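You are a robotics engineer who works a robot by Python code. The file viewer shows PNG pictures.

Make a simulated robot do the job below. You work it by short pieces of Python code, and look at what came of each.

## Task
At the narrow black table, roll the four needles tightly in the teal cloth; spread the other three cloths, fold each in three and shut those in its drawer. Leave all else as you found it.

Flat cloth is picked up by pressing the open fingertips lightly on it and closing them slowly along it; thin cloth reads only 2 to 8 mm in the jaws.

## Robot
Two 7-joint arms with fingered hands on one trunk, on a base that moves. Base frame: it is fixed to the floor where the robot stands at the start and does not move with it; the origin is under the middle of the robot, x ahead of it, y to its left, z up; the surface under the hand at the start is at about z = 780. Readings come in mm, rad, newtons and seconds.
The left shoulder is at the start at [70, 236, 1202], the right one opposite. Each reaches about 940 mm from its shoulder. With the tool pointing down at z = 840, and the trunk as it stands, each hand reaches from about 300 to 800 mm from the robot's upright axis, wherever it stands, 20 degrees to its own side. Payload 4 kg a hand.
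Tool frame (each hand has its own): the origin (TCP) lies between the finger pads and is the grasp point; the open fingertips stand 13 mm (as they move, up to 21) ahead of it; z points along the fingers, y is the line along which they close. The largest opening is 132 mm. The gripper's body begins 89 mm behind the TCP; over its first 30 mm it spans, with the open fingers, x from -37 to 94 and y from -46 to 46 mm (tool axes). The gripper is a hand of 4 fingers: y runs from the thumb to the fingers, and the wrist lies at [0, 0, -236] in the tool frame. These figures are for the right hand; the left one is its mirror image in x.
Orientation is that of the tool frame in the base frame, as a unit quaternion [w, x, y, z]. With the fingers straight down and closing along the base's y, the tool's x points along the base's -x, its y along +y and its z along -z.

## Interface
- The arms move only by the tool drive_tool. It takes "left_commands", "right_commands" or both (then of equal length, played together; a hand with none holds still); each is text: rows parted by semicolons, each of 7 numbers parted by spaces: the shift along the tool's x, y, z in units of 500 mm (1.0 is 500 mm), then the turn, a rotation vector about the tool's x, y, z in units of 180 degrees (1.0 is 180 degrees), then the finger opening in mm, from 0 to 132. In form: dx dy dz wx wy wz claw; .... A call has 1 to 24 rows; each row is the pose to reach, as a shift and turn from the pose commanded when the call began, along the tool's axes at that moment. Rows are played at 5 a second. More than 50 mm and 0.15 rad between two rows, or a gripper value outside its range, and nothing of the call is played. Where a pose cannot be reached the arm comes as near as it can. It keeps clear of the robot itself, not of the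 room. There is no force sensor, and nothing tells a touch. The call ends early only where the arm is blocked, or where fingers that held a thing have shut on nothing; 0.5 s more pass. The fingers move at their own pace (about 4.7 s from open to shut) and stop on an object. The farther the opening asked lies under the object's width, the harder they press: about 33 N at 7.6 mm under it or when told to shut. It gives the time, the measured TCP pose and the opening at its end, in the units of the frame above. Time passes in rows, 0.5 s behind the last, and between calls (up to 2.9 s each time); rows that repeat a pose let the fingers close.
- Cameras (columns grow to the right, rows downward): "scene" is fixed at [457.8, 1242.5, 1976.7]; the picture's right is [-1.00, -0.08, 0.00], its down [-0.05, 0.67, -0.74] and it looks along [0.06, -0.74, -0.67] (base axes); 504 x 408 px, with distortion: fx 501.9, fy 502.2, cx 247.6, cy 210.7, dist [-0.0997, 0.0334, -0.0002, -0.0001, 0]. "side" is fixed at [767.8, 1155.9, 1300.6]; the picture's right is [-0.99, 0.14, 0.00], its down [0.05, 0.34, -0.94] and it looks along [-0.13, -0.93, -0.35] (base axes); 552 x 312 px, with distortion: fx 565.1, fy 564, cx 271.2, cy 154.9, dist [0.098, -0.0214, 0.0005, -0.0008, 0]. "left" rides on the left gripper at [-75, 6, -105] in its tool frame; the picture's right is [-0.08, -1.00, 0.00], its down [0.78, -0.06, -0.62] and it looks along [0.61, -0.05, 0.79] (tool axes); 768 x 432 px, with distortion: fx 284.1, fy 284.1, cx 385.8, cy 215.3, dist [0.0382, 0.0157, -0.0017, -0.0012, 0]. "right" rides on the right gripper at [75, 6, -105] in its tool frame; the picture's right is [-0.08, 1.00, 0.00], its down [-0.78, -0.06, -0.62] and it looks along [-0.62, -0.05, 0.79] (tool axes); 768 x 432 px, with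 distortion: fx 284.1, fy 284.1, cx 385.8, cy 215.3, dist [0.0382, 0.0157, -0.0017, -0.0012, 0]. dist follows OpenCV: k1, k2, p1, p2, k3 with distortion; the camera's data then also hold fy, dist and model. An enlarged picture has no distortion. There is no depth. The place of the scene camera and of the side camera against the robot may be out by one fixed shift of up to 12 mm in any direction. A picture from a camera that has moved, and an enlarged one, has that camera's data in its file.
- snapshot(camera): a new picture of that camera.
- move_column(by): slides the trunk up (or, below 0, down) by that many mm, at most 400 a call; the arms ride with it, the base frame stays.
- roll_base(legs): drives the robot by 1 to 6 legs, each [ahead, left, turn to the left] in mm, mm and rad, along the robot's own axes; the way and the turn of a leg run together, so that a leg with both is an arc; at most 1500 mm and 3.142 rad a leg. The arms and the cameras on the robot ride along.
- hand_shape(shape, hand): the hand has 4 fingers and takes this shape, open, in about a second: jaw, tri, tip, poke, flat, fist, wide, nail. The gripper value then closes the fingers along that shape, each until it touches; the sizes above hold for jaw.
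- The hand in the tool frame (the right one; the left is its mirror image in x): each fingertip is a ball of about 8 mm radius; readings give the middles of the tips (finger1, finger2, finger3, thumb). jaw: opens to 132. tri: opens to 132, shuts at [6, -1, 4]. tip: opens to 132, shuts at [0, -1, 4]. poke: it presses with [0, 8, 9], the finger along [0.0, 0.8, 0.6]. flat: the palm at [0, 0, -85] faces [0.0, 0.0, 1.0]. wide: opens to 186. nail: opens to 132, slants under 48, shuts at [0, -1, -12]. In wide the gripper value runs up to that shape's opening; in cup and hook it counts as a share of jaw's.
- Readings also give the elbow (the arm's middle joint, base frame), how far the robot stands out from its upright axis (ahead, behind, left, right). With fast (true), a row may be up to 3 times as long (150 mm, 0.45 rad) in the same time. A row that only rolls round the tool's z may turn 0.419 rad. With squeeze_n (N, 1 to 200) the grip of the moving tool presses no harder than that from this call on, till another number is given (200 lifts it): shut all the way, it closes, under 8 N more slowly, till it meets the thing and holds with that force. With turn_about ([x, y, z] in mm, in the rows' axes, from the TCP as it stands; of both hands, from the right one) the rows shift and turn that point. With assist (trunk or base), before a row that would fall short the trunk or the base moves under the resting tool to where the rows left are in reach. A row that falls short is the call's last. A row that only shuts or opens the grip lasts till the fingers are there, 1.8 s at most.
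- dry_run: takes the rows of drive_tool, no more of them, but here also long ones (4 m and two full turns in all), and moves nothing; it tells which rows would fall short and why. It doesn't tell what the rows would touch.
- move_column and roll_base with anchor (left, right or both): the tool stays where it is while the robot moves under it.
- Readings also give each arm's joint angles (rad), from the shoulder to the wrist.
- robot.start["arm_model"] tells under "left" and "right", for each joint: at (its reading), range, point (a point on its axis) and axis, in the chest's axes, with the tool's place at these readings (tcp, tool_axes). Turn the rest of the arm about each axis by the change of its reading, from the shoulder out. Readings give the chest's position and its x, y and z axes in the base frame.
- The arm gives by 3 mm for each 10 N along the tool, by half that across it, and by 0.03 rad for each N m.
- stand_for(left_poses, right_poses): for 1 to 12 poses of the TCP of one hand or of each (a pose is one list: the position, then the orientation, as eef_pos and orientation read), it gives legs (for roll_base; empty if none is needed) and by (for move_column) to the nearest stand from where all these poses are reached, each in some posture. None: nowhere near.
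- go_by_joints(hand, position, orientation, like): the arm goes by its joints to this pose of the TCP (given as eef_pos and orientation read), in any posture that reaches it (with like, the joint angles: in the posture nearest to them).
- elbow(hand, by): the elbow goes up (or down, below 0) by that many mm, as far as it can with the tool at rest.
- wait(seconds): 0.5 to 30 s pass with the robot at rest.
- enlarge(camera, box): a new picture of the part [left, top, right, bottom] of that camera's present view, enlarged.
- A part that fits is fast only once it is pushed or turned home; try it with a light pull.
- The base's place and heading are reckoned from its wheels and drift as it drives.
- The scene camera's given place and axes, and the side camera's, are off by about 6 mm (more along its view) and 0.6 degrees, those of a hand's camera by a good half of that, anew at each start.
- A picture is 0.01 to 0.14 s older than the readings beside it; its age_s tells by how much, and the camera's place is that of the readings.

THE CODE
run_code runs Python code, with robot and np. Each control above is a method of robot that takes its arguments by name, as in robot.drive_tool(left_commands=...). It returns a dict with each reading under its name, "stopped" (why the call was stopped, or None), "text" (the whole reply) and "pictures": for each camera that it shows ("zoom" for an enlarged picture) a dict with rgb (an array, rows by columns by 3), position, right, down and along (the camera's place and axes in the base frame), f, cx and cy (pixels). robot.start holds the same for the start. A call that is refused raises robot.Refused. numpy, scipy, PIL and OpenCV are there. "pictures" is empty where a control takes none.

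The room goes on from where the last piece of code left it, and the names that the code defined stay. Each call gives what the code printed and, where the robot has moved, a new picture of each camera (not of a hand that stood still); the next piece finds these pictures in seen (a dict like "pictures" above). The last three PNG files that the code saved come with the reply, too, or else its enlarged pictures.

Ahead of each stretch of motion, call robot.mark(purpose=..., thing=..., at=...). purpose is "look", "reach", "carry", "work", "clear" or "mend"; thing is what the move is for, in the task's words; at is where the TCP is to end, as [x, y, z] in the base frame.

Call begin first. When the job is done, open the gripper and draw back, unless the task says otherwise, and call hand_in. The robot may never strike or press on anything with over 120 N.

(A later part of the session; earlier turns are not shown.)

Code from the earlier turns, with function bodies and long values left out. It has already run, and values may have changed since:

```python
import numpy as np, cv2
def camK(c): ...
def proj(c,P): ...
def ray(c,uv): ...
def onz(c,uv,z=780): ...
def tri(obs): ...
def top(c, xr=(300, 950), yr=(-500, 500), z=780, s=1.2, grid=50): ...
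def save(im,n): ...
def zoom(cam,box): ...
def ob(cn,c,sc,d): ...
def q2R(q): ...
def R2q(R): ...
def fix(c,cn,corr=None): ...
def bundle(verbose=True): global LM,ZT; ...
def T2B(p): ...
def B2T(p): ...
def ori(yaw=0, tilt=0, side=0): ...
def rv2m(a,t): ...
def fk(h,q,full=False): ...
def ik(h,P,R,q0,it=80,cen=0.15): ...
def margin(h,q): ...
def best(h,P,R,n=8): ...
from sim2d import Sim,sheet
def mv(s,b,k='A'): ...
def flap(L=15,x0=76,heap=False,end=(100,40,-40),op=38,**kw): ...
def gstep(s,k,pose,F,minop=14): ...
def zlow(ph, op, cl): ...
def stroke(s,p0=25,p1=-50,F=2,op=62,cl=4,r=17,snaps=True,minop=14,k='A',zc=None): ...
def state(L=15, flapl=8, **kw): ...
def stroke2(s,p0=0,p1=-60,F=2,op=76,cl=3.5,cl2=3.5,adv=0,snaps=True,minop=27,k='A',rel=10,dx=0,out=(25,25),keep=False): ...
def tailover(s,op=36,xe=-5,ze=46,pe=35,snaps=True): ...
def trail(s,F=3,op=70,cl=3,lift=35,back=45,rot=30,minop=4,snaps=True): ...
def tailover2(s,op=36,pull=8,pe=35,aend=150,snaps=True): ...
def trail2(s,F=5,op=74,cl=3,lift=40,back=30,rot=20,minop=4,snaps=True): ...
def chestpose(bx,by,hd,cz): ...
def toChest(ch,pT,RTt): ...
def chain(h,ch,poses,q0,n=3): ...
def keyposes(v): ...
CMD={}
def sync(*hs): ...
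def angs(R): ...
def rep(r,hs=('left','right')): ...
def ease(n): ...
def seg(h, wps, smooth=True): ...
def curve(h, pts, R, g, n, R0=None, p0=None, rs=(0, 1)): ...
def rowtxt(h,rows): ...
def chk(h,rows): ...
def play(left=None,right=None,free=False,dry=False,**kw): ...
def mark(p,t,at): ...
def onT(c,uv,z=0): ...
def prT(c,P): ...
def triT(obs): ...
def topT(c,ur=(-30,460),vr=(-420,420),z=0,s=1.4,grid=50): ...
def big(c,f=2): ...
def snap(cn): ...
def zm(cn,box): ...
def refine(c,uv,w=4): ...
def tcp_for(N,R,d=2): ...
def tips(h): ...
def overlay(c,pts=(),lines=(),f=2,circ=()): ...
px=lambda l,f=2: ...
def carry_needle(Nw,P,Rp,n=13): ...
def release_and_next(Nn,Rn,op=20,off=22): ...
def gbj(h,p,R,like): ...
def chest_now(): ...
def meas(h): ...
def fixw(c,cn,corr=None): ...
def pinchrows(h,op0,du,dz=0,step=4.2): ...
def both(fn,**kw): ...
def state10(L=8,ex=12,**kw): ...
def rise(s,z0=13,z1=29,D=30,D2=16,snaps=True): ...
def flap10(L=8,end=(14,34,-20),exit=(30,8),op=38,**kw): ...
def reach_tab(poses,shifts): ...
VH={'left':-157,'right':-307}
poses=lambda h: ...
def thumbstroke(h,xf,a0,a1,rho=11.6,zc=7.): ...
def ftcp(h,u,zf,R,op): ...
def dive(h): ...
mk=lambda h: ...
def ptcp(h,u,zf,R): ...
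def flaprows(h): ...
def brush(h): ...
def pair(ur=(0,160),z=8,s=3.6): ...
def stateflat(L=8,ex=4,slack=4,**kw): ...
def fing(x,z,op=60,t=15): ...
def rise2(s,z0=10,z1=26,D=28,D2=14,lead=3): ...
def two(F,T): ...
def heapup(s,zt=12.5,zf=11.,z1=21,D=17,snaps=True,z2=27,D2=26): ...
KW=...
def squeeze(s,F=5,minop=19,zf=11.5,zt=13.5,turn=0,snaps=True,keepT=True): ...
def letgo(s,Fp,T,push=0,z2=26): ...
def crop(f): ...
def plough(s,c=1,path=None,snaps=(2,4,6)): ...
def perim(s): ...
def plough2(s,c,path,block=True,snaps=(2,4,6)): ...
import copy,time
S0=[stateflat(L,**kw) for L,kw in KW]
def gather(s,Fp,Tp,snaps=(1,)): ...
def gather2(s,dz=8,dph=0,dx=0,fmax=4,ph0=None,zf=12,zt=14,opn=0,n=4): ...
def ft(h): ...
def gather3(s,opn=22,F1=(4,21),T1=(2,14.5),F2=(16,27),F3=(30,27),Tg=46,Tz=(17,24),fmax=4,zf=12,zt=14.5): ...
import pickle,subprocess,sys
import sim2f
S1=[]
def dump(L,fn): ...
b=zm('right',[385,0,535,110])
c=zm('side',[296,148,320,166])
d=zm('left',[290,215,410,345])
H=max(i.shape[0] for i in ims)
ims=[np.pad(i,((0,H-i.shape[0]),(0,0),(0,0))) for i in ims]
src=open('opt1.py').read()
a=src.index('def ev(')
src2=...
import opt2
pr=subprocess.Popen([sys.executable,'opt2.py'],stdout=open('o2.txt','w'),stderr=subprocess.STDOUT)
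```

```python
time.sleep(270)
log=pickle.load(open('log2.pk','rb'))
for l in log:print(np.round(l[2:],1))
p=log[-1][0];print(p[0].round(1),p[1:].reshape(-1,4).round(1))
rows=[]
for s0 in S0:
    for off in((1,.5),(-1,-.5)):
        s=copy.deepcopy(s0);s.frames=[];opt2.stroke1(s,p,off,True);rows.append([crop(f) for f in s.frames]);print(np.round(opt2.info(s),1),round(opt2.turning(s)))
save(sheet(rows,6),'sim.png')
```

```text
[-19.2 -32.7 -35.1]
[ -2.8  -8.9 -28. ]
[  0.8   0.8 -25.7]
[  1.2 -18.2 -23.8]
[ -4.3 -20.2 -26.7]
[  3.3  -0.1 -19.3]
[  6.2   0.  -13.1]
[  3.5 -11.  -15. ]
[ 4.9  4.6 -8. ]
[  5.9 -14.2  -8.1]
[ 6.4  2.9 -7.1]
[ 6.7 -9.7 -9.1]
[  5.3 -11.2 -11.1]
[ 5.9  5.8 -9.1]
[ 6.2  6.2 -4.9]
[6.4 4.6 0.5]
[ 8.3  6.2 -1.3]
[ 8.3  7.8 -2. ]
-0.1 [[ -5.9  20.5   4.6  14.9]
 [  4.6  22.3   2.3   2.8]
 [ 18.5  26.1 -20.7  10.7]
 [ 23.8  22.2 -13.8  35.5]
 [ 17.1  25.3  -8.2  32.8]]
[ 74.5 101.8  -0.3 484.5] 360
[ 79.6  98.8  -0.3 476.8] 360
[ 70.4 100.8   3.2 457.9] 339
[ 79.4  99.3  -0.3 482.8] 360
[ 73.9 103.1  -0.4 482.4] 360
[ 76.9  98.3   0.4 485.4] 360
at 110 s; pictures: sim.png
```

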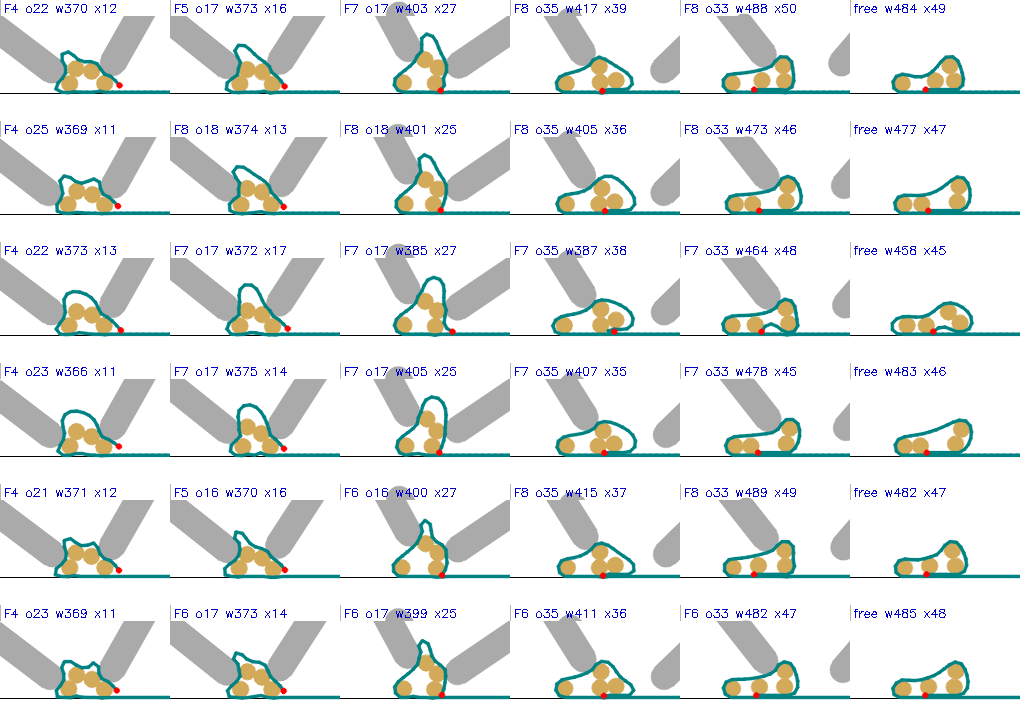

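```python
pr.kill();p2=p.copy()
src=open('opt2.py').read()
a=src.index('def ev(')
src3=src[:a]+'''
def loopP(s):
    j=np.arange(14,s.N);j=j[s.x[j,1]<3.5];j=j[j>=14]
    d=np.hypot(*(s.x[j]-s.x[0]).T);k=j[d.argmin()];return k*s.l0+(s.x[0,0]-s.x[k,0])+max(0,s.x[0,1]-4)
def ev(a):
    p,seed=a;rs=np.random.RandomState(seed);sc=[]
    for s0 in S0:
        s=copy.deepcopy(s0);t0=info(s)[1]
        try: stroke1(s,p,rs.uniform(-1,1,2)*[1.5,.7])
        except Exception: sc.append(-99);continue
        H,t,r,w=info(s)
        sc.append(80-1.*max(loopP(s),78)-.2*min(H,70)+.12*min(turning(s),360)+.8*np.clip(under(s),-20,12)-.6*max(s.Fm-10,0)-.5*max(s.x[:,1].max()-30,0)-.5*max(0,s.x[0,1]-5))
    return np.mean(sc)*.7+.3*np.min(sc)
S0=pickle.load(open('S0.pk','rb'))
if __name__=='__main__':
    from multiprocessing import Pool
    m=np.array([2, -6,19,10,18, -8,22,17,15, -2,24,10,14, 14,26,-20,14, 18,24,-14,32, 14,26,-8,40.]);sd=np.array([4]+[3,2,6,4]+[5,2.5,7,4]+[5,3,9,5]+[6,3,8,5]+[6,3,9,6]+[7,3,9,6.])
    rs=np.random.RandomState(3);log=[]
    with Pool(2) as P:
        for g in range(40):
            X=m+sd*rs.randn(40,len(m));X[0]=m;y=np.array(P.map(ev,[(x,g) for x in X]));i=np.argsort(-y)[:9];w=np.log(9.5/np.arange(1,10));w/=w.sum()
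            sd=.8*sd+.2*np.sqrt(w@(X[i]-m)**2);m=w@X[i];log.append((m.copy(),X[i[0]],y[i[0]],y[0],y.mean()));pickle.dump(log,open('log3.pk','wb'))
'''
open('opt3.py','w').write(src3)
import opt3
print([round(opt3.loopP(s)) for s in S0+S1],round(opt3.loopP(s)))
pr=subprocess.Popen([sys.executable,'opt3.py'],stdout=open('o3.txt','w'),stderr=subprocess.STDOUT)
time.sleep(280);print(pr.poll(),open('o3.txt').read())
for l in pickle.load(open('log3.pk','rb')):print(np.round(l[2:],1))
```

```text
[121, 123, 120, 128, 124, 131, 131, 121, 120] 116
None 
[-15.2 -39.4 -50.8]
[ -3.5 -35.5 -41.8]
[ 25.4 -13.8 -28.5]
[ 25.9  21.  -20.9]
[24.6 24.6 -9.7]
at 110 s; pictures: none, as the robot has not moved
```

```python
time.sleep(285);print(len(pickle.load(open('log3.pk','rb'))))
```

```text
11
at 110 s; pictures: none, as the robot has not moved
```

```python
time.sleep(260)
def show3(mod,fn,best=False,n=7):
    log=pickle.load(open(fn,'rb'))
    for l in log[-12:]:print(np.round(l[2:],1),end='')
    p=log[-1][1 if best else 0];print(len(log),p[0].round(1),p[1:].reshape(-1,4).round(1))
    rows=[]
    for s0 in S0:
        for off in((1,.5),(-1,-.5)):
            s=copy.deepcopy(s0);s.frames=[];mod.stroke1(s,p,off,True);rows.append([crop(f) for f in s.frames]);print(np.round(mod.info(s),1),round(mod.turning(s)),round(mod.loopP(s)))
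    save(sheet(rows,n),'sim.png');return p
p=show3(opt3,'log3.pk')
```

```text
[24.6 24.6 -9.7][ 27.3  23.9 -14.9][ 24.4  20.6 -12.7][28.8 27.6 -6.8][31.2 22.2  3.7][27.8 16.8  3.9][31.1 25.3 11.8][38.3 22.1  0.4][29.3 27.6 -0.7][28.9 28.9  4. ][36.7 28.1 10.8][34.  30.4 20.3]16 -3.5 [[-11.   15.    5.5  23.4]
 [-17.4  24.7   4.   18.6]
 [-16.3  20.2   7.7   6.7]
 [ 17.   33.2   8.4   9. ]
 [ 19.6  19.8 -14.7  31.2]
 [ 25.4  27.  -13.7  54.9]]
[ 65.1 139.2   9.1 150.6] 339 73
[ 60.9 126.1  12.4 340.4] 168 118
[ 60.5 141.9   8.6 136.4] 306 73
[ 59.9 145.8   5.8 143.5] 317 67
[ 88.5 149.2   4.6 130.7] 247 68
[ 59.7 145.8   6.8 141. ] 314 68
at 110 s; pictures: sim.png
```

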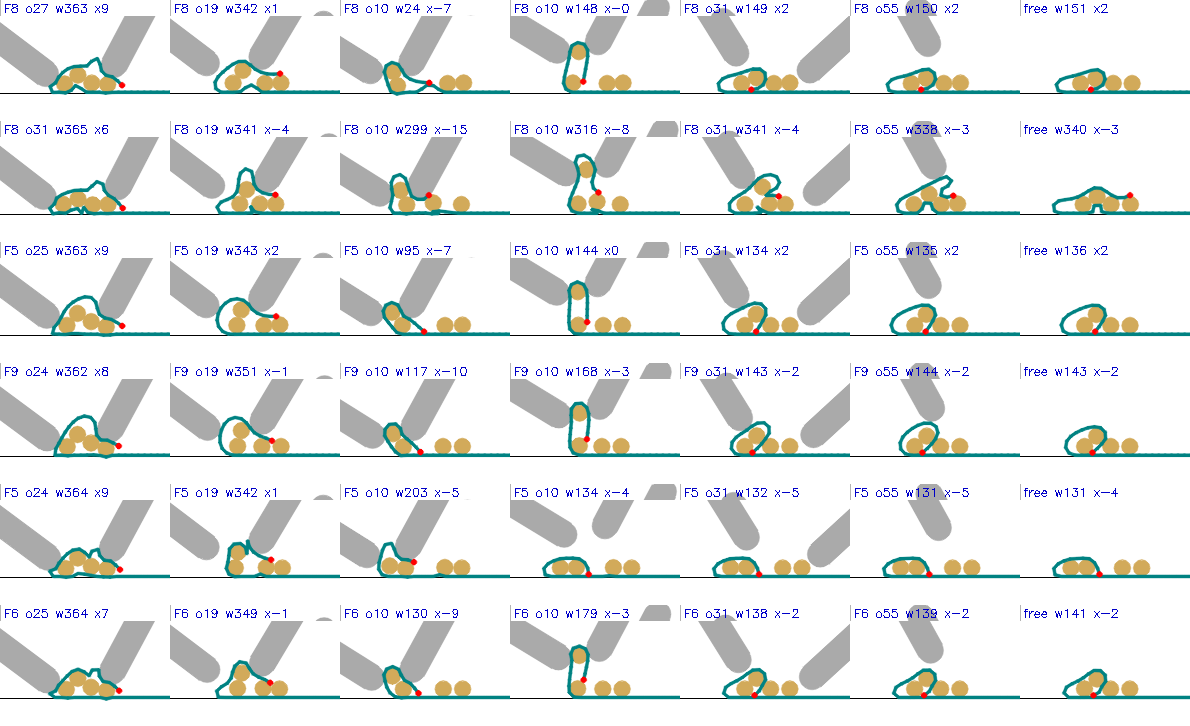

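```python
pr.kill()
def mk(d):
    s=sim2f.Sim.__new__(sim2f.Sim);s.__dict__.update(copy.deepcopy(d.__dict__));return s
S0=[mk(stateflat(L,ex=ex,slack=sl,**kw)) for (L,kw),ex,sl in zip(KW,(-1.5,-2.5,0),(.5,1,.5))]
pickle.dump(S0,open('S0.pk','wb'))
print([(round(opt3.loopP(s)),round(opt3.under(s))) for s in S0])
def cater(s,z=19.5,D=56,pin=None,x0=None,n=3):
    x0=s.n[:,0].min()-2 if x0 is None else x0
    s.h['A']=np.array(fing(x0,z+12),float);mv(s,fing(x0,z))
    for k in range(1,n+1): mv(s,fing(x0+D*k/n,z));s.snap('F%.0f'%s.F.get(('A',0),0))
    mv(s,fing(x0+D,z+15));s.drop('A');s.rest(25);s.snap('free')
rows=[]
for s0 in S0:
    s=copy.deepcopy(s0);s.frames=[];s.snap();cater(s,z=8+10+2*s.t-1.6,n=4);rows.append([crop(f) for f in s.frames])
for s0 in S0:
    s=copy.deepcopy(s0);s.frames=[];opt2.stroke1(s,p2,(0,0),True);rows.append([crop(f) for f in s.frames]);print(round(opt3.loopP(s)))
save(sheet(rows,6),'sim.png')
```

```text
Traceback (most recent call last):
  File "code93", line 5, in <module>
    pickle.dump(S0,open('S0.pk','wb'))
    ~~~~~~~~~~~^^^^^^^^^^^^^^^^^^^^^^^
_pickle.PicklingError: Can't pickle <class 'sim2f.Sim'>: it's not the same object as sim2f.Sim
at 110 s; pictures: none, as the robot has not moved
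```

```python
import importlib
sim2f=importlib.import_module('sim2f')
S0=[mk(s) for s in S0]
pickle.dump(S0,open('S0.pk','wb'))
print([(round(opt3.loopP(s)),round(opt3.under(s))) for s in S0])
def cater(s,z=19.5,D=56,pin=None,x0=None,n=3):
    x0=s.n[:,0].min()-2 if x0 is None else x0
    s.h['A']=np.array(fing(x0,z+12),float);mv(s,fing(x0,z))
    for k in range(1,n+1): mv(s,fing(x0+D*k/n,z));s.snap('F%.0f'%s.F.get(('A',0),0))
    mv(s,fing(x0+D,z+15));s.drop('A');s.rest(25);s.snap('free')
rows=[]
for s0 in S0:
    s=copy.deepcopy(s0);s.frames=[];s.snap();cater(s,z=8+10+2*s.t-1.6,n=4);rows.append([crop(f) for f in s.frames]);print(round(opt3.loopP(s)))
for s0 in S0:
    s=copy.deepcopy(s0);s.frames=[];opt2.stroke1(s,p2,(0,0),True);rows.append([crop(f) for f in s.frames]);print(round(opt3.loopP(s)))
save(sheet(rows,6),'sim.png')
```

```text
[(102, -9), (105, -10), (105, -11)]
120
158
106
116
116
112
at 110 s; pictures: sim.png
```

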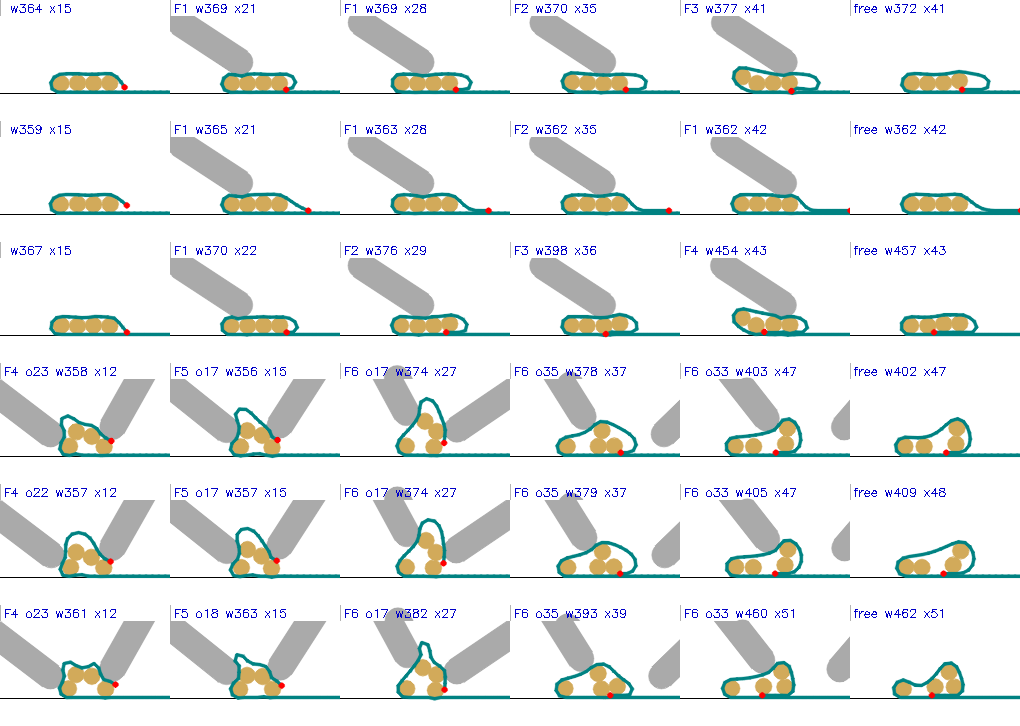

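```python
src=open('opt3.py').read()
a=src.index('def ev(')
src4=src[:a]+'''
def inside(s):
    w=[]
    for n in s.n:
        d=s.x-n[:2];a=np.unwrap(np.arctan2(d[:,1],d[:,0]));w.append(np.degrees(a[-1]-a[0]))
    return np.array(w)
def ev(a):
    p,seed=a;rs=np.random.RandomState(seed);sc=[]
    for s0 in S0:
        s=copy.deepcopy(s0);t0=info(s)[1]
        try: stroke1(s,p,rs.uniform(-1,1,2)*[1.5,.7])
        except Exception: sc.append(-99);continue
        H,t,r,w=info(s)
        sc.append(80-1.*max(loopP(s),80)-.2*min(H,70)+.1*min(turning(s),360)+.8*np.clip(under(s),-20,10)-.6*max(s.Fm-10,0)-.5*max(s.x[:,1].max()-30,0)-.5*max(0,s.x[0,1]-5)-.25*max(0,345-inside(s).min()))
    return np.mean(sc)*.7+.3*np.min(sc)
S0=pickle.load(open('S0.pk','rb'))
if __name__=='__main__':
    from multiprocessing import Pool
    m=np.array([0, -8,17,4,24, -8,18,6,20, -2,23,4,15, 12,26,-20,12, 16,23,-14,32, 14,26,-8,40.]);sd=np.array([4]+[4,2,5,4]+[6,2.5,7,4]+[6,3,9,5]+[6,3,8,5]+[6,3,9,6]+[7,3,9,6.])
    rs=np.random.RandomState(4);log=[]
    with Pool(2) as P:
        for g in range(40):
            X=m+sd*rs.randn(40,len(m));X[0]=m;y=np.array(P.map(ev,[(x,g) for x in X]));i=np.argsort(-y)[:9];w=np.log(9.5/np.arange(1,10));w/=w.sum()
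            sd=.8*sd+.2*np.sqrt(w@(X[i]-m)**2);m=w@X[i];log.append((m.copy(),X[i[0]],y[i[0]],y[0],y.mean()));pickle.dump(log,open('log4.pk','wb'))
'''
open('opt4.py','w').write(src4)
import opt4
print(opt4.inside(S0[0]))
pr=subprocess.Popen([sys.executable,'opt4.py'],stdout=open('o4.txt','w'),stderr=subprocess.STDOUT)
time.sleep(280);print(pr.poll(),open('o4.txt').read())
for l in pickle.load(open('log4.pk','rb')):print(np.round(l[2:],1))
```

```text
[361.485 363.077 365.056 373.773]
None 
[  6.5 -14.5 -32.9]
[ -2.4 -16.4 -26.6]
[  5.3  -2.7 -26.1]
[  9.3  -8.6 -29.9]
[ 11.1   4.1 -22.2]
[  2.9   1.1 -22.1]
at 110 s; pictures: none, as the robot has not moved
```

```python
time.sleep(290);print(len(pickle.load(open('log4.pk','rb'))))
```

```text
12
at 110 s; pictures: none, as the robot has not moved
```

```python
time.sleep(290);print(len(pickle.load(open('log4.pk','rb'))))
```

```text
18
at 110 s; pictures: none, as the robot has not moved
```

```python
time.sleep(240);p=show3(opt4,'log4.pk')
```

```text
[  7.3   5.5 -12.8][  7.3   2.9 -12.6][ 13.1  13.1 -11.6][ 9.2  9.2 -8.3][13.6  9.4 -2.9][ 8.2  8.2 -6.6][11.3  7.1 -7.8][14.   3.7 -7.8][ 8.3  6.1 -6.3][15.5 12.  -0.4][ 8.2  2.9 -5.3][12.6  5.1 -6.7]23 2.0 [[-9.7 17.9  7.7 13.8]
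 [ 4.  11.7  5.7 18.9]
 [-7.2 21.7  2.5 15.4]
 [14.1 26.  -9.6 14.4]
 [22.9 26.1 -1.4 39.2]
 [27.8 30.1 -7.8 16.2]]
[ 61.3 125.9  -0.5 400.7] 360 100
[ 64.3 108.2  -0.2 513.1] 360 101
[ 60.1 123.7  -0.  458.8] 360 96
[ 60.1 123.9  -0.1 458.7] 360 96
[ 60.9 137.7   3.5 344. ] 318 98
[ 53.1 115.2   2.  508.7] 369 93
at 110 s; pictures: sim.png
```

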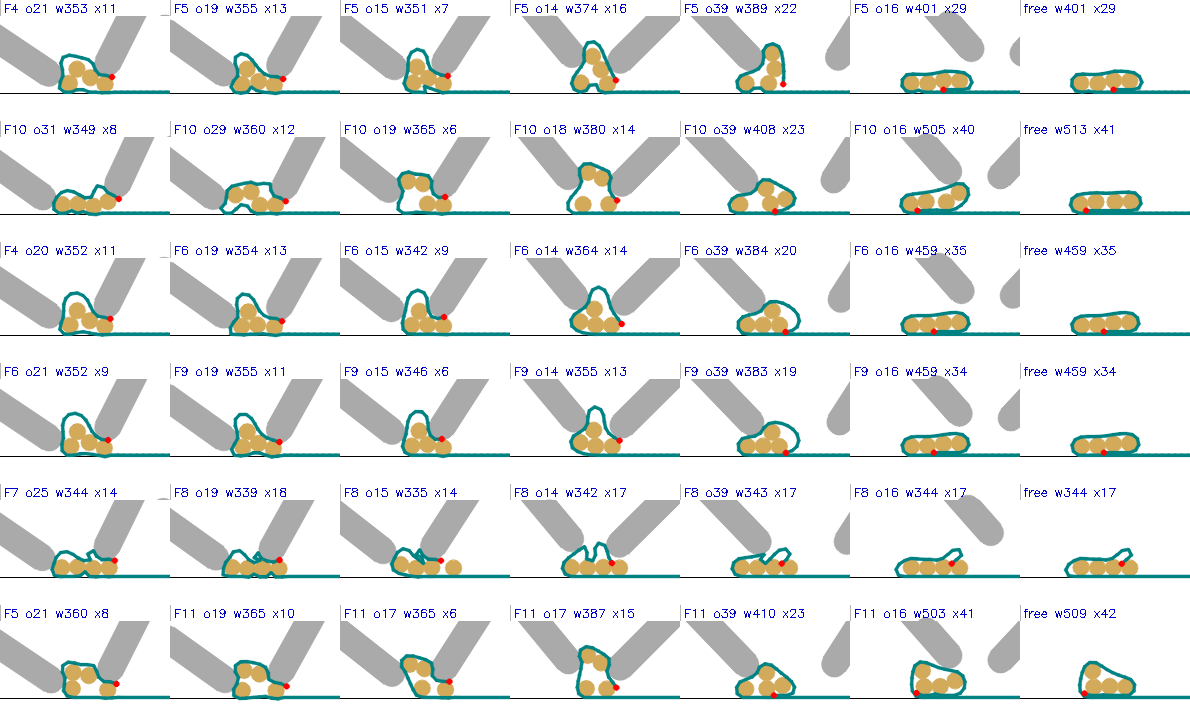

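```python
pr.kill();p4=p.copy()
rows=[]
for x0,D in((18,40),(26,26)):
  for s0 in S0:
    s=copy.deepcopy(s0);s.frames=[];cater(s,z=8+10+2*s.t-1.9,n=4,x0=x0,D=D);a=round(opt3.loopP(s))
    cater(s,z=8+10+2*s.t-1.2,n=1,D=56);rows.append([crop(f) for f in s.frames]);print(x0,a,round(opt3.loopP(s)))
save(sheet(rows,7),'sim.png')
```

```text
18 104 108
18 139 174
18 105 112
26 103 108
26 124 173
26 105 109
at 110 s; pictures: sim.png
```

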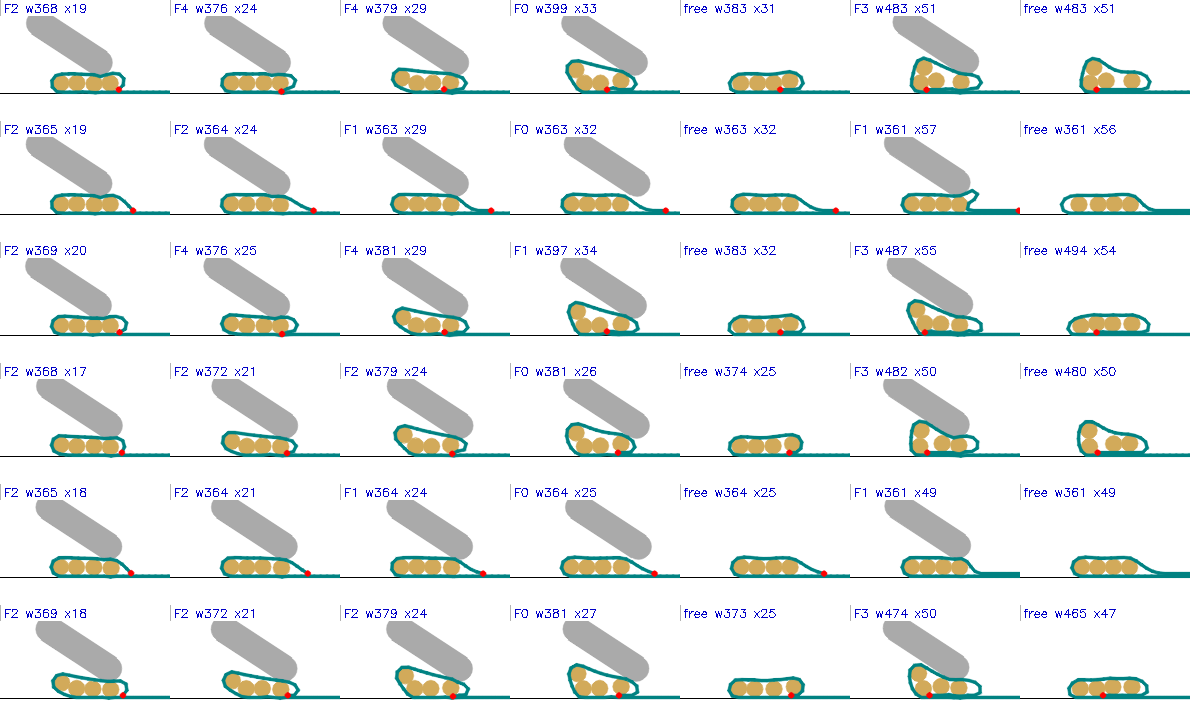

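```python
def FT(h,F,T,v=None):
    # TCP pose and opening that put the finger tips' middle at F=(u,z) and the thumb's at T
    F=np.array(F,float);T=np.array(T,float);d=T-F;D=np.hypot(*d);w=np.sqrt(D*D-1);ph=np.arctan2(d[1],d[0])-np.arcsin(1/D)
    op=w-18;R=ori(180,np.degrees(ph));p=np.array([F[0],VH[h] if v is None else v,F[1]])-R@np.array([0,8+op/2,5.])
    return p,R,float(max(op,0))
UF={'left':63.5,'right':57.}
def st1(h):
    u=UF[h];p,R,op=FT(h,(u,21.3),(u+72,12.2))
    rows=curve(h,[p+[0,0,12],p],R,op,6)
    for k in(4,8,12,16): rows.append(FT(h,(u+k,21.3),(u+72,12.2)))
    return rows
print([ (r[0].round(1),round(r[2],1)) for r in st1('left')])
mark('work','roll the needles in the teal cloth',st1('left')[-1][0])
r=both(st1,squeeze_n=12)
for h in VH: print(h,tips(h).round(1).tolist())
save(pair((10,150),8,4.0),'pair.png');save(big(zm('side',[280,125,335,166]),2),'side.png')
```

```text
[(array([  92.2, -156. ,   50.3]), 54.6), (array([  95.7, -156.5,   44.9]), 54.6), (array([  98.4, -156.9,   38.4]), 54.6), (array([  99.1, -157. ,   31.7]), 54.6), (array([  99.1, -157. ,   25.6]), 54.6), (array([  99.1, -157. ,   21.3]), 54.6), (array([ 101.2, -157. ,   21.3]), 50.6), (array([ 103.2, -157. ,   21.4]), 46.6), (array([ 105.3, -157. ,   21.4]), 42.7), (array([ 107.3, -157. ,   21.4]), 38.7)]
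STOPPED stopped in row 10 (left hand): the held thing left the tool; the commanded pose is now the measured one
left t=112.5 [ 107.5 -157.1   21.2] {'tilt': -10.1, 'side': -0.1, 'yaw': -179.8} open 37.0 err [ 0.2 -0.1 -0.2] q [ 1.82  0.28 -2.15  1.79 -1.    0.3   0.15]
right t=112.5 [ 101.1 -306.1   21.9] {'tilt': -9.9, 'side': -0.1, 'yaw': -180.0} open 38.9 err [0.3 0.9 0.5] q [ 1.74  0.28 -2.04  1.65 -1.21  0.28 -0.46]
left [[80.2, -134.5, 20.6], [79.9, -156.9, 20.4], [80.4, -180.1, 20.7], [134.8, -157.6, 13.2]]
right [[72.7, -329.1, 21.1], [74.1, -305.7, 21.2], [73.8, -284.0, 21.8], [127.7, -306.2, 14.3]]
at 113 s; pictures: scene, right, left, side, pair.png, side.png
```

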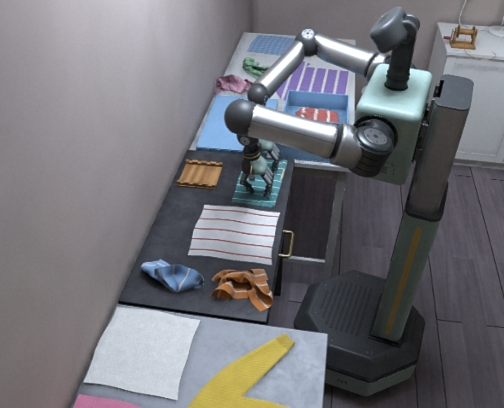

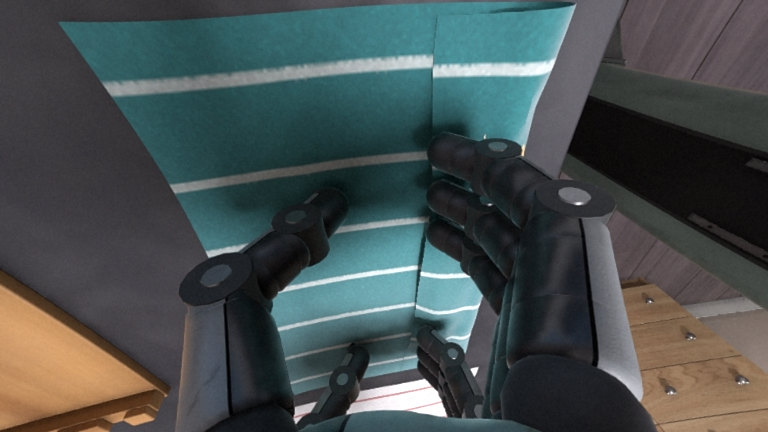

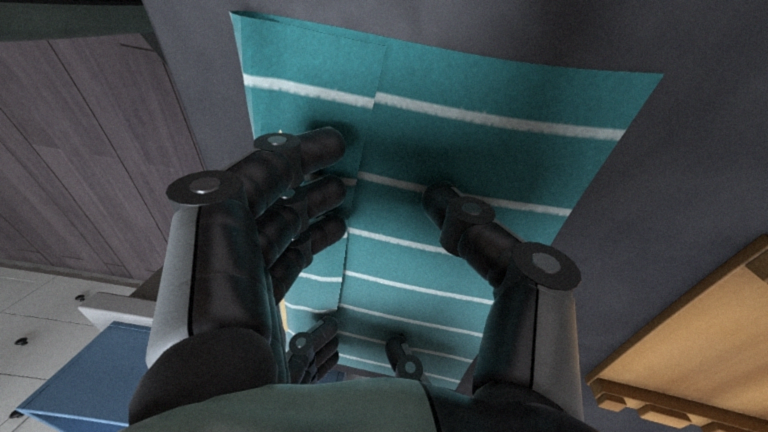

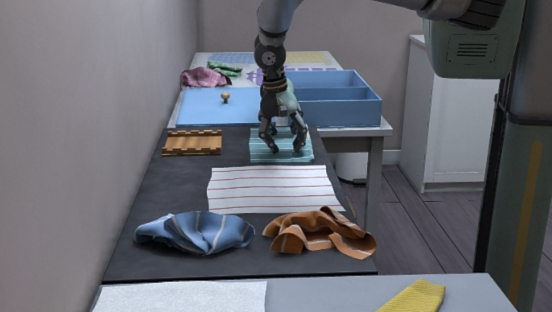

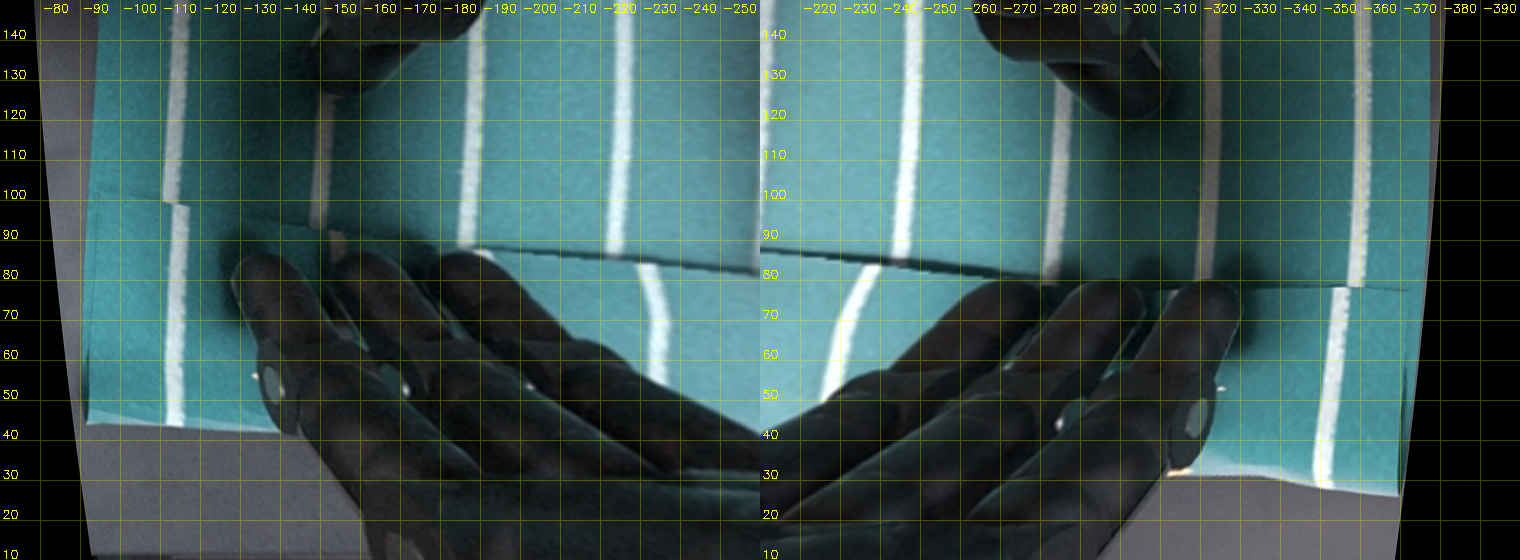

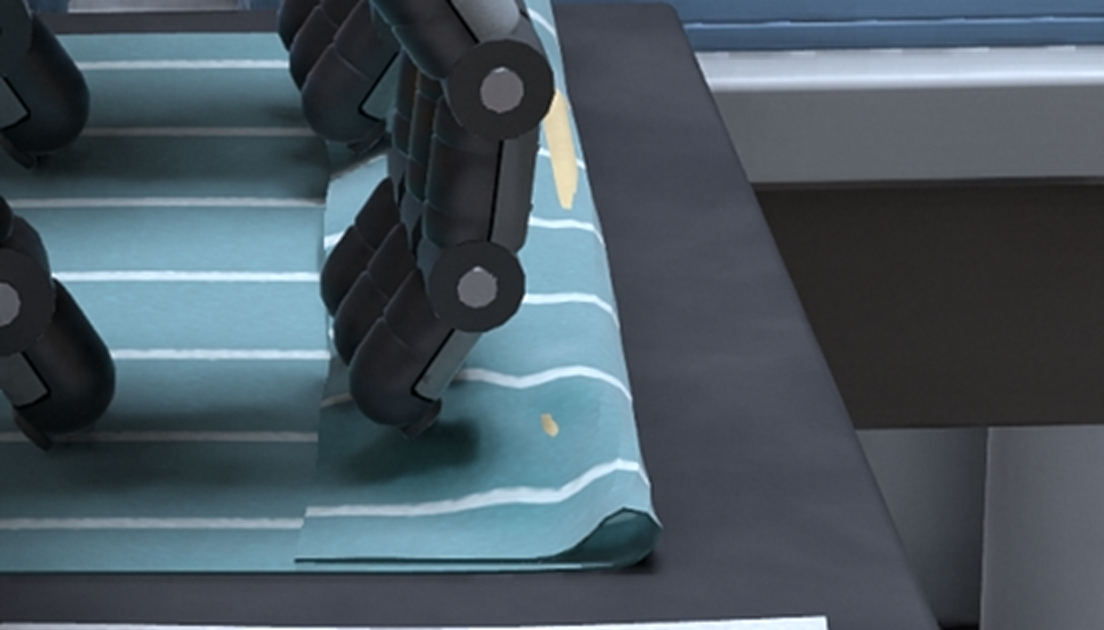

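```python
def quad(zs,w=700):
    ims=[cv2.resize(np.ascontiguousarray(x['rgb']),(w,int(w*x['rgb'].shape[0]/x['rgb'].shape[1])),interpolation=cv2.INTER_CUBIC) for x in zs]
    H=max(i.shape[0] for i in ims);ims=[np.pad(i,((0,H-i.shape[0]),(0,0),(0,0))) for i in ims]
    if len(ims)%2: ims.append(ims[0]*0)
    return np.vstack([np.hstack(ims[i:i+2]) for i in range(0,len(ims),2)])
save(quad([zm('left',[250,220,420,370]),zm('right',[370,220,540,370]),zm('left',[240,90,410,230]),zm('right',[400,90,570,230])]),'z.png')
save(big(zm('scene',[235,155,295,210]),2),'sc.png')
```

```text
at 113 s; pictures: z.png, sc.png
```

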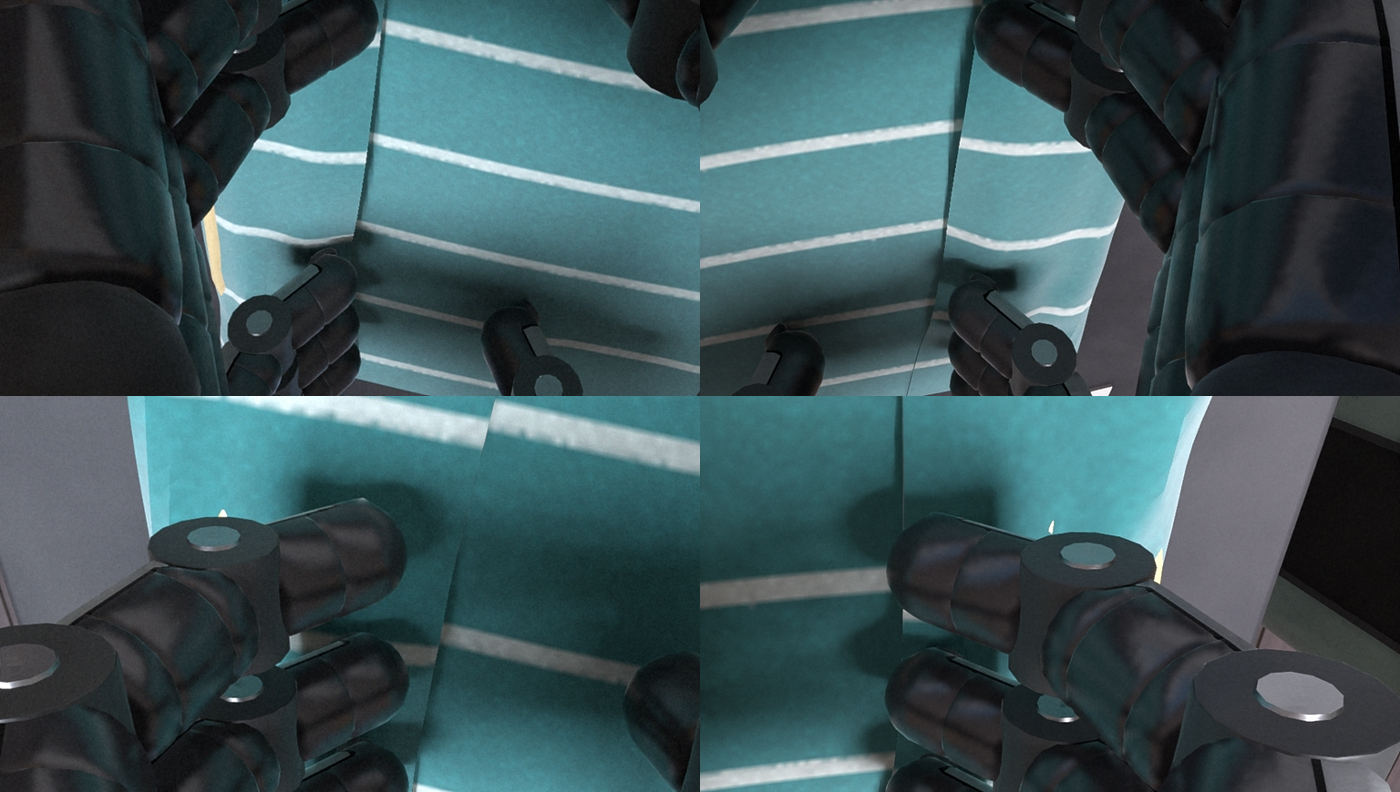

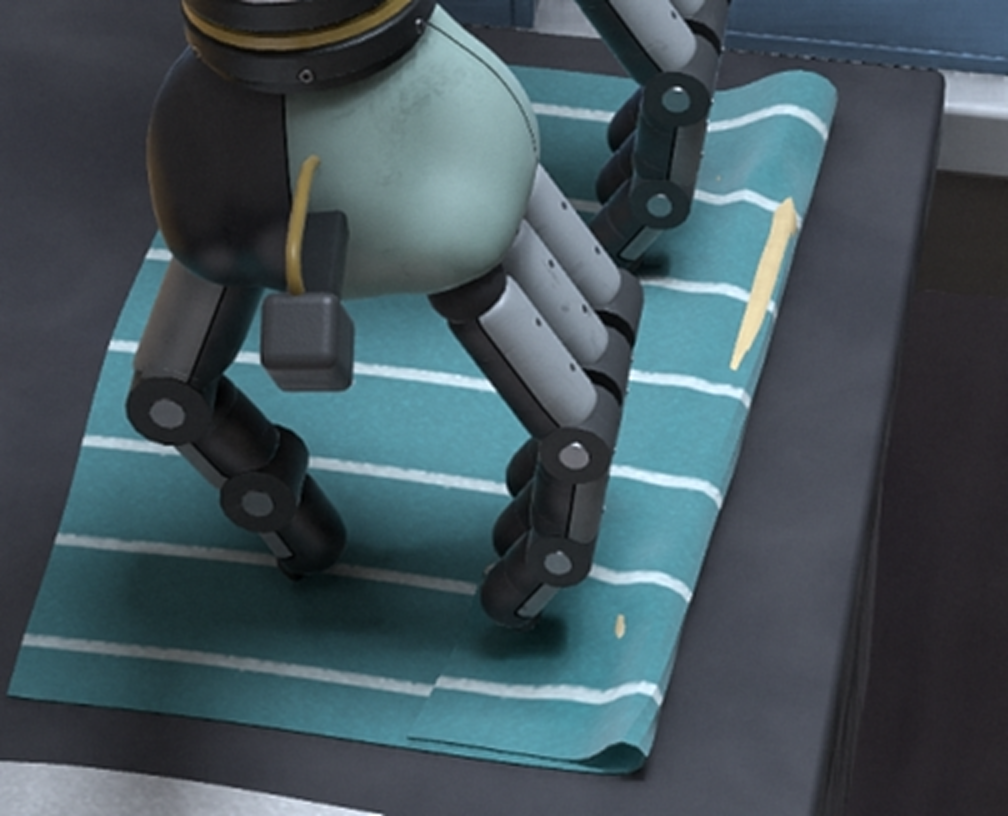

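```python
PK={'left':(32,96.),'right':(22,86.5)}
def stA(h):
    f,t=PK[h];p,R,op=FT(h,(f,12.6),(t,13.8));p0=CMD[h][0]
    rows=curve(h,[p0+[-2,0,11],(p0+p)/2+[0,0,17],p+[1,0,13],p],R,op,8)
    ops=[41.5,37,33,29,25,21,17.5,17.5]
    for i,o in enumerate(ops):
        s=np.clip((37-o)/19.5,0,1);rows.append((p+[-5*s,0,2.6*s],ori(180,.3+2.5*s),o))
    return rows
print([(r[0].round(1).tolist(),round(r[2],1)) for r in stA('left')])
mark('work','gather the needles in the teal cloth',stA('left')[-1][0])
r=both(stA,squeeze_n=8)
def look(ur=(0,140)):
    for h in VH: print(h,tips(h).round(1).tolist())
    save(quad([zm('left',[250,200,480,400]),zm('right',[300,200,530,400]),zm('side',[285,128,335,166]),zm('scene',[238,155,298,210])]),'z.png')
look()
```

```text
[([106.9, -157.1, 28.0], 46.0), ([104.5, -157.1, 33.0], 46.0), ([95.3, -157.1, 35.6], 46.0), ([83.6, -157.0, 36.4], 46.0), ([71.3, -157.0, 34.5], 46.0), ([64.1, -157.0, 30.9], 46.0), ([63.2, -157.0, 24.6], 46.0), ([63.0, -157.0, 17.7], 46.0), ([63.0, -157.0, 17.7], 41.5), ([63.0, -157.0, 17.7], 37), ([62.0, -157.0, 18.2], 33), ([60.9, -157.0, 18.8], 29), ([59.9, -157.0, 19.3], 25), ([58.9, -157.0, 19.8], 21), ([58.0, -157.0, 20.3], 17.5), ([58.0, -157.0, 20.3], 17.5)]
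left t=116.6 [  57.3 -157.4   20.7] {'tilt': 2.5, 'side': 0.0, 'yaw': 179.9} open 25.7 err [-0.7 -0.4  0.4] q [ 1.84  0.23 -2.12  2.08 -1.05 -0.04  0.44]
right t=116.6 [  48.4 -306.9   20.9] {'tilt': 2.6, 'side': 0.3, 'yaw': 180.0} open 28.1 err [0.2 0.1 0.6] q [ 1.75  0.44 -2.02  2.06 -1.15 -0.08 -0.23]
left [[37.2, -134.0, 14.4], [38.1, -157.5, 14.8], [36.3, -180.2, 14.8], [77.1, -157.0, 19.3]]
right [[26.3, -329.5, 14.9], [26.7, -307.0, 15.6], [27.8, -283.8, 15.8], [67.6, -306.8, 20.0]]
at 117 s; pictures: scene, right, left, side, z.png
```

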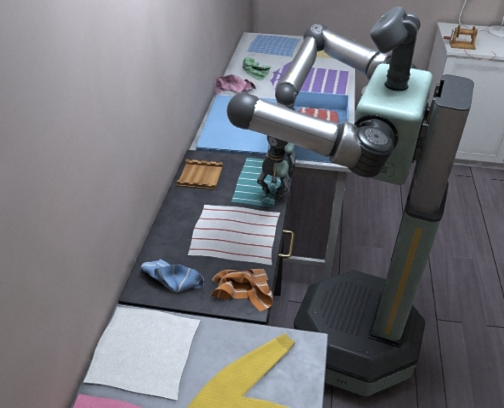

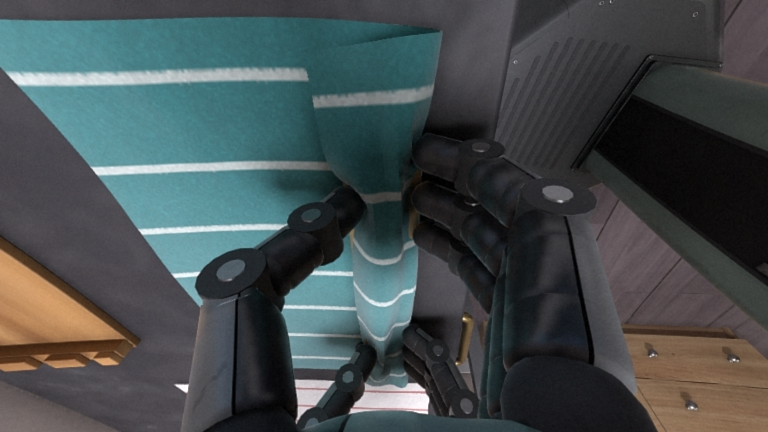

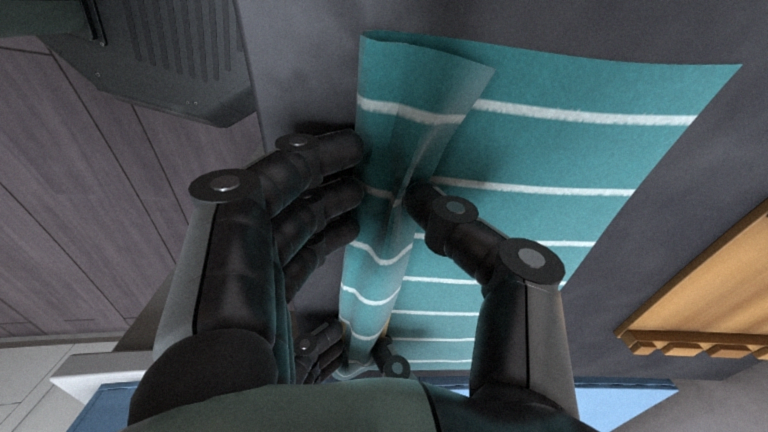

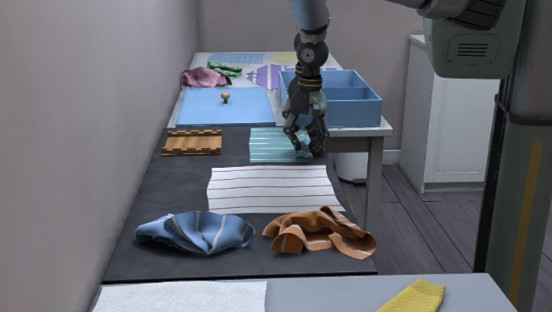

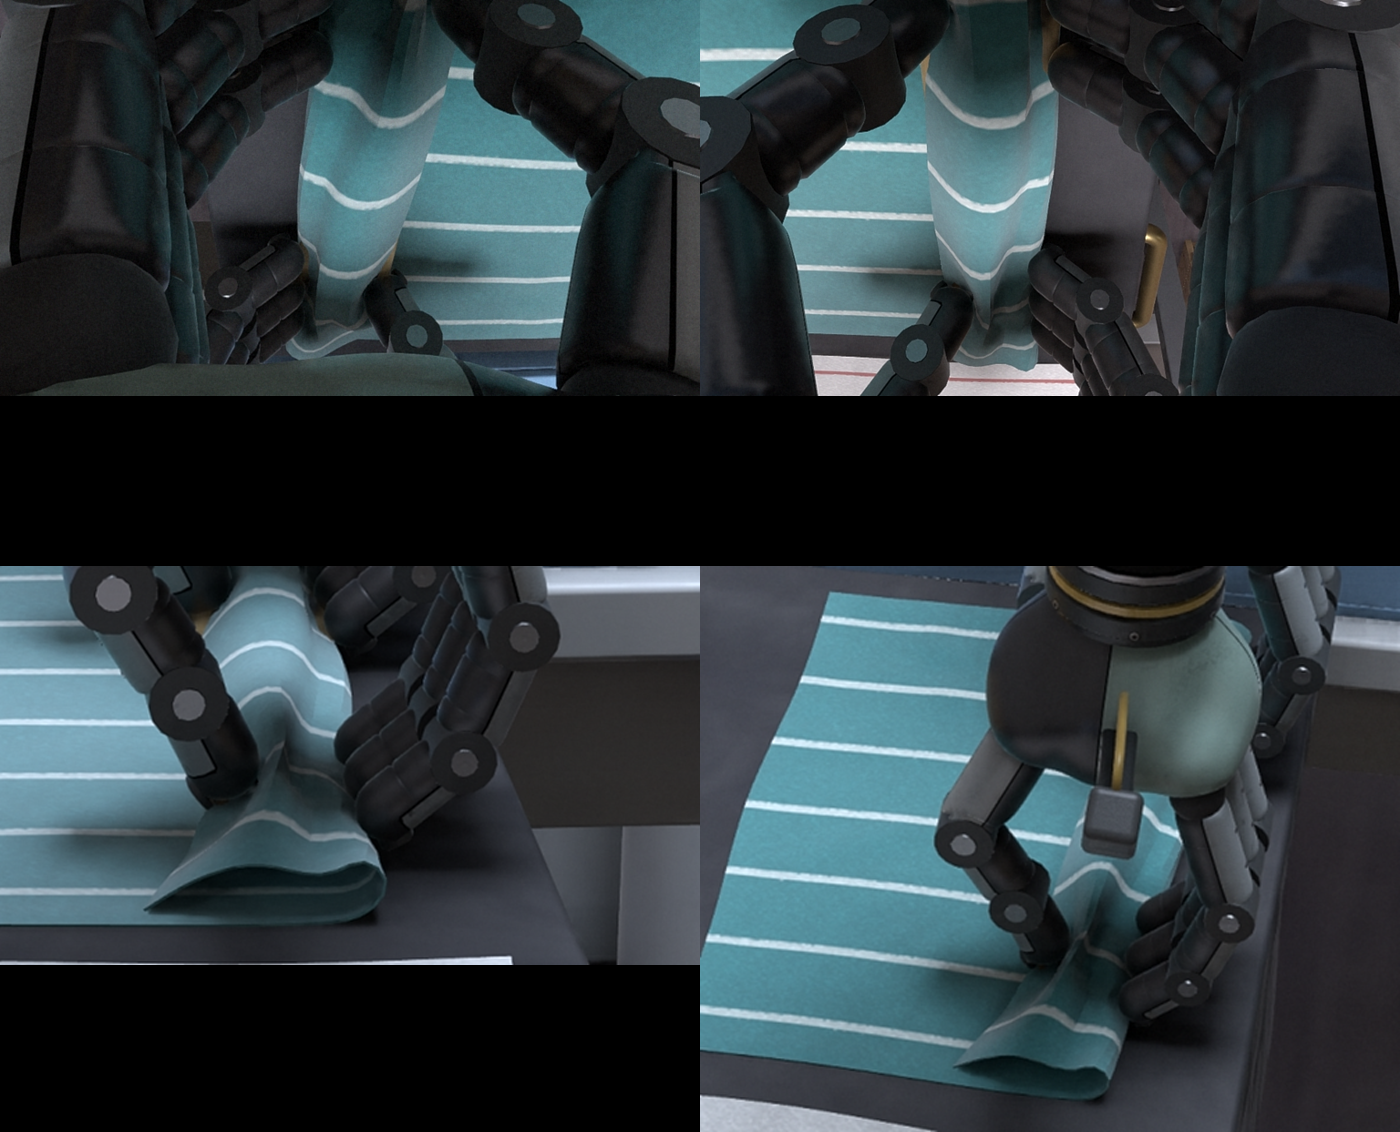

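```python
save(quad([zm('left',[330,300,420,375]),zm('right',[335,300,425,375]),zm('left',[350,150,450,250]),zm('right',[320,165,420,265])]),'z.png')
save(big(zm('side',[292,135,322,163]),2),'side.png')
save(pair((0,130),8,4.0),'pair.png')
```

```text
at 118 s; pictures: z.png, side.png, pair.png
```

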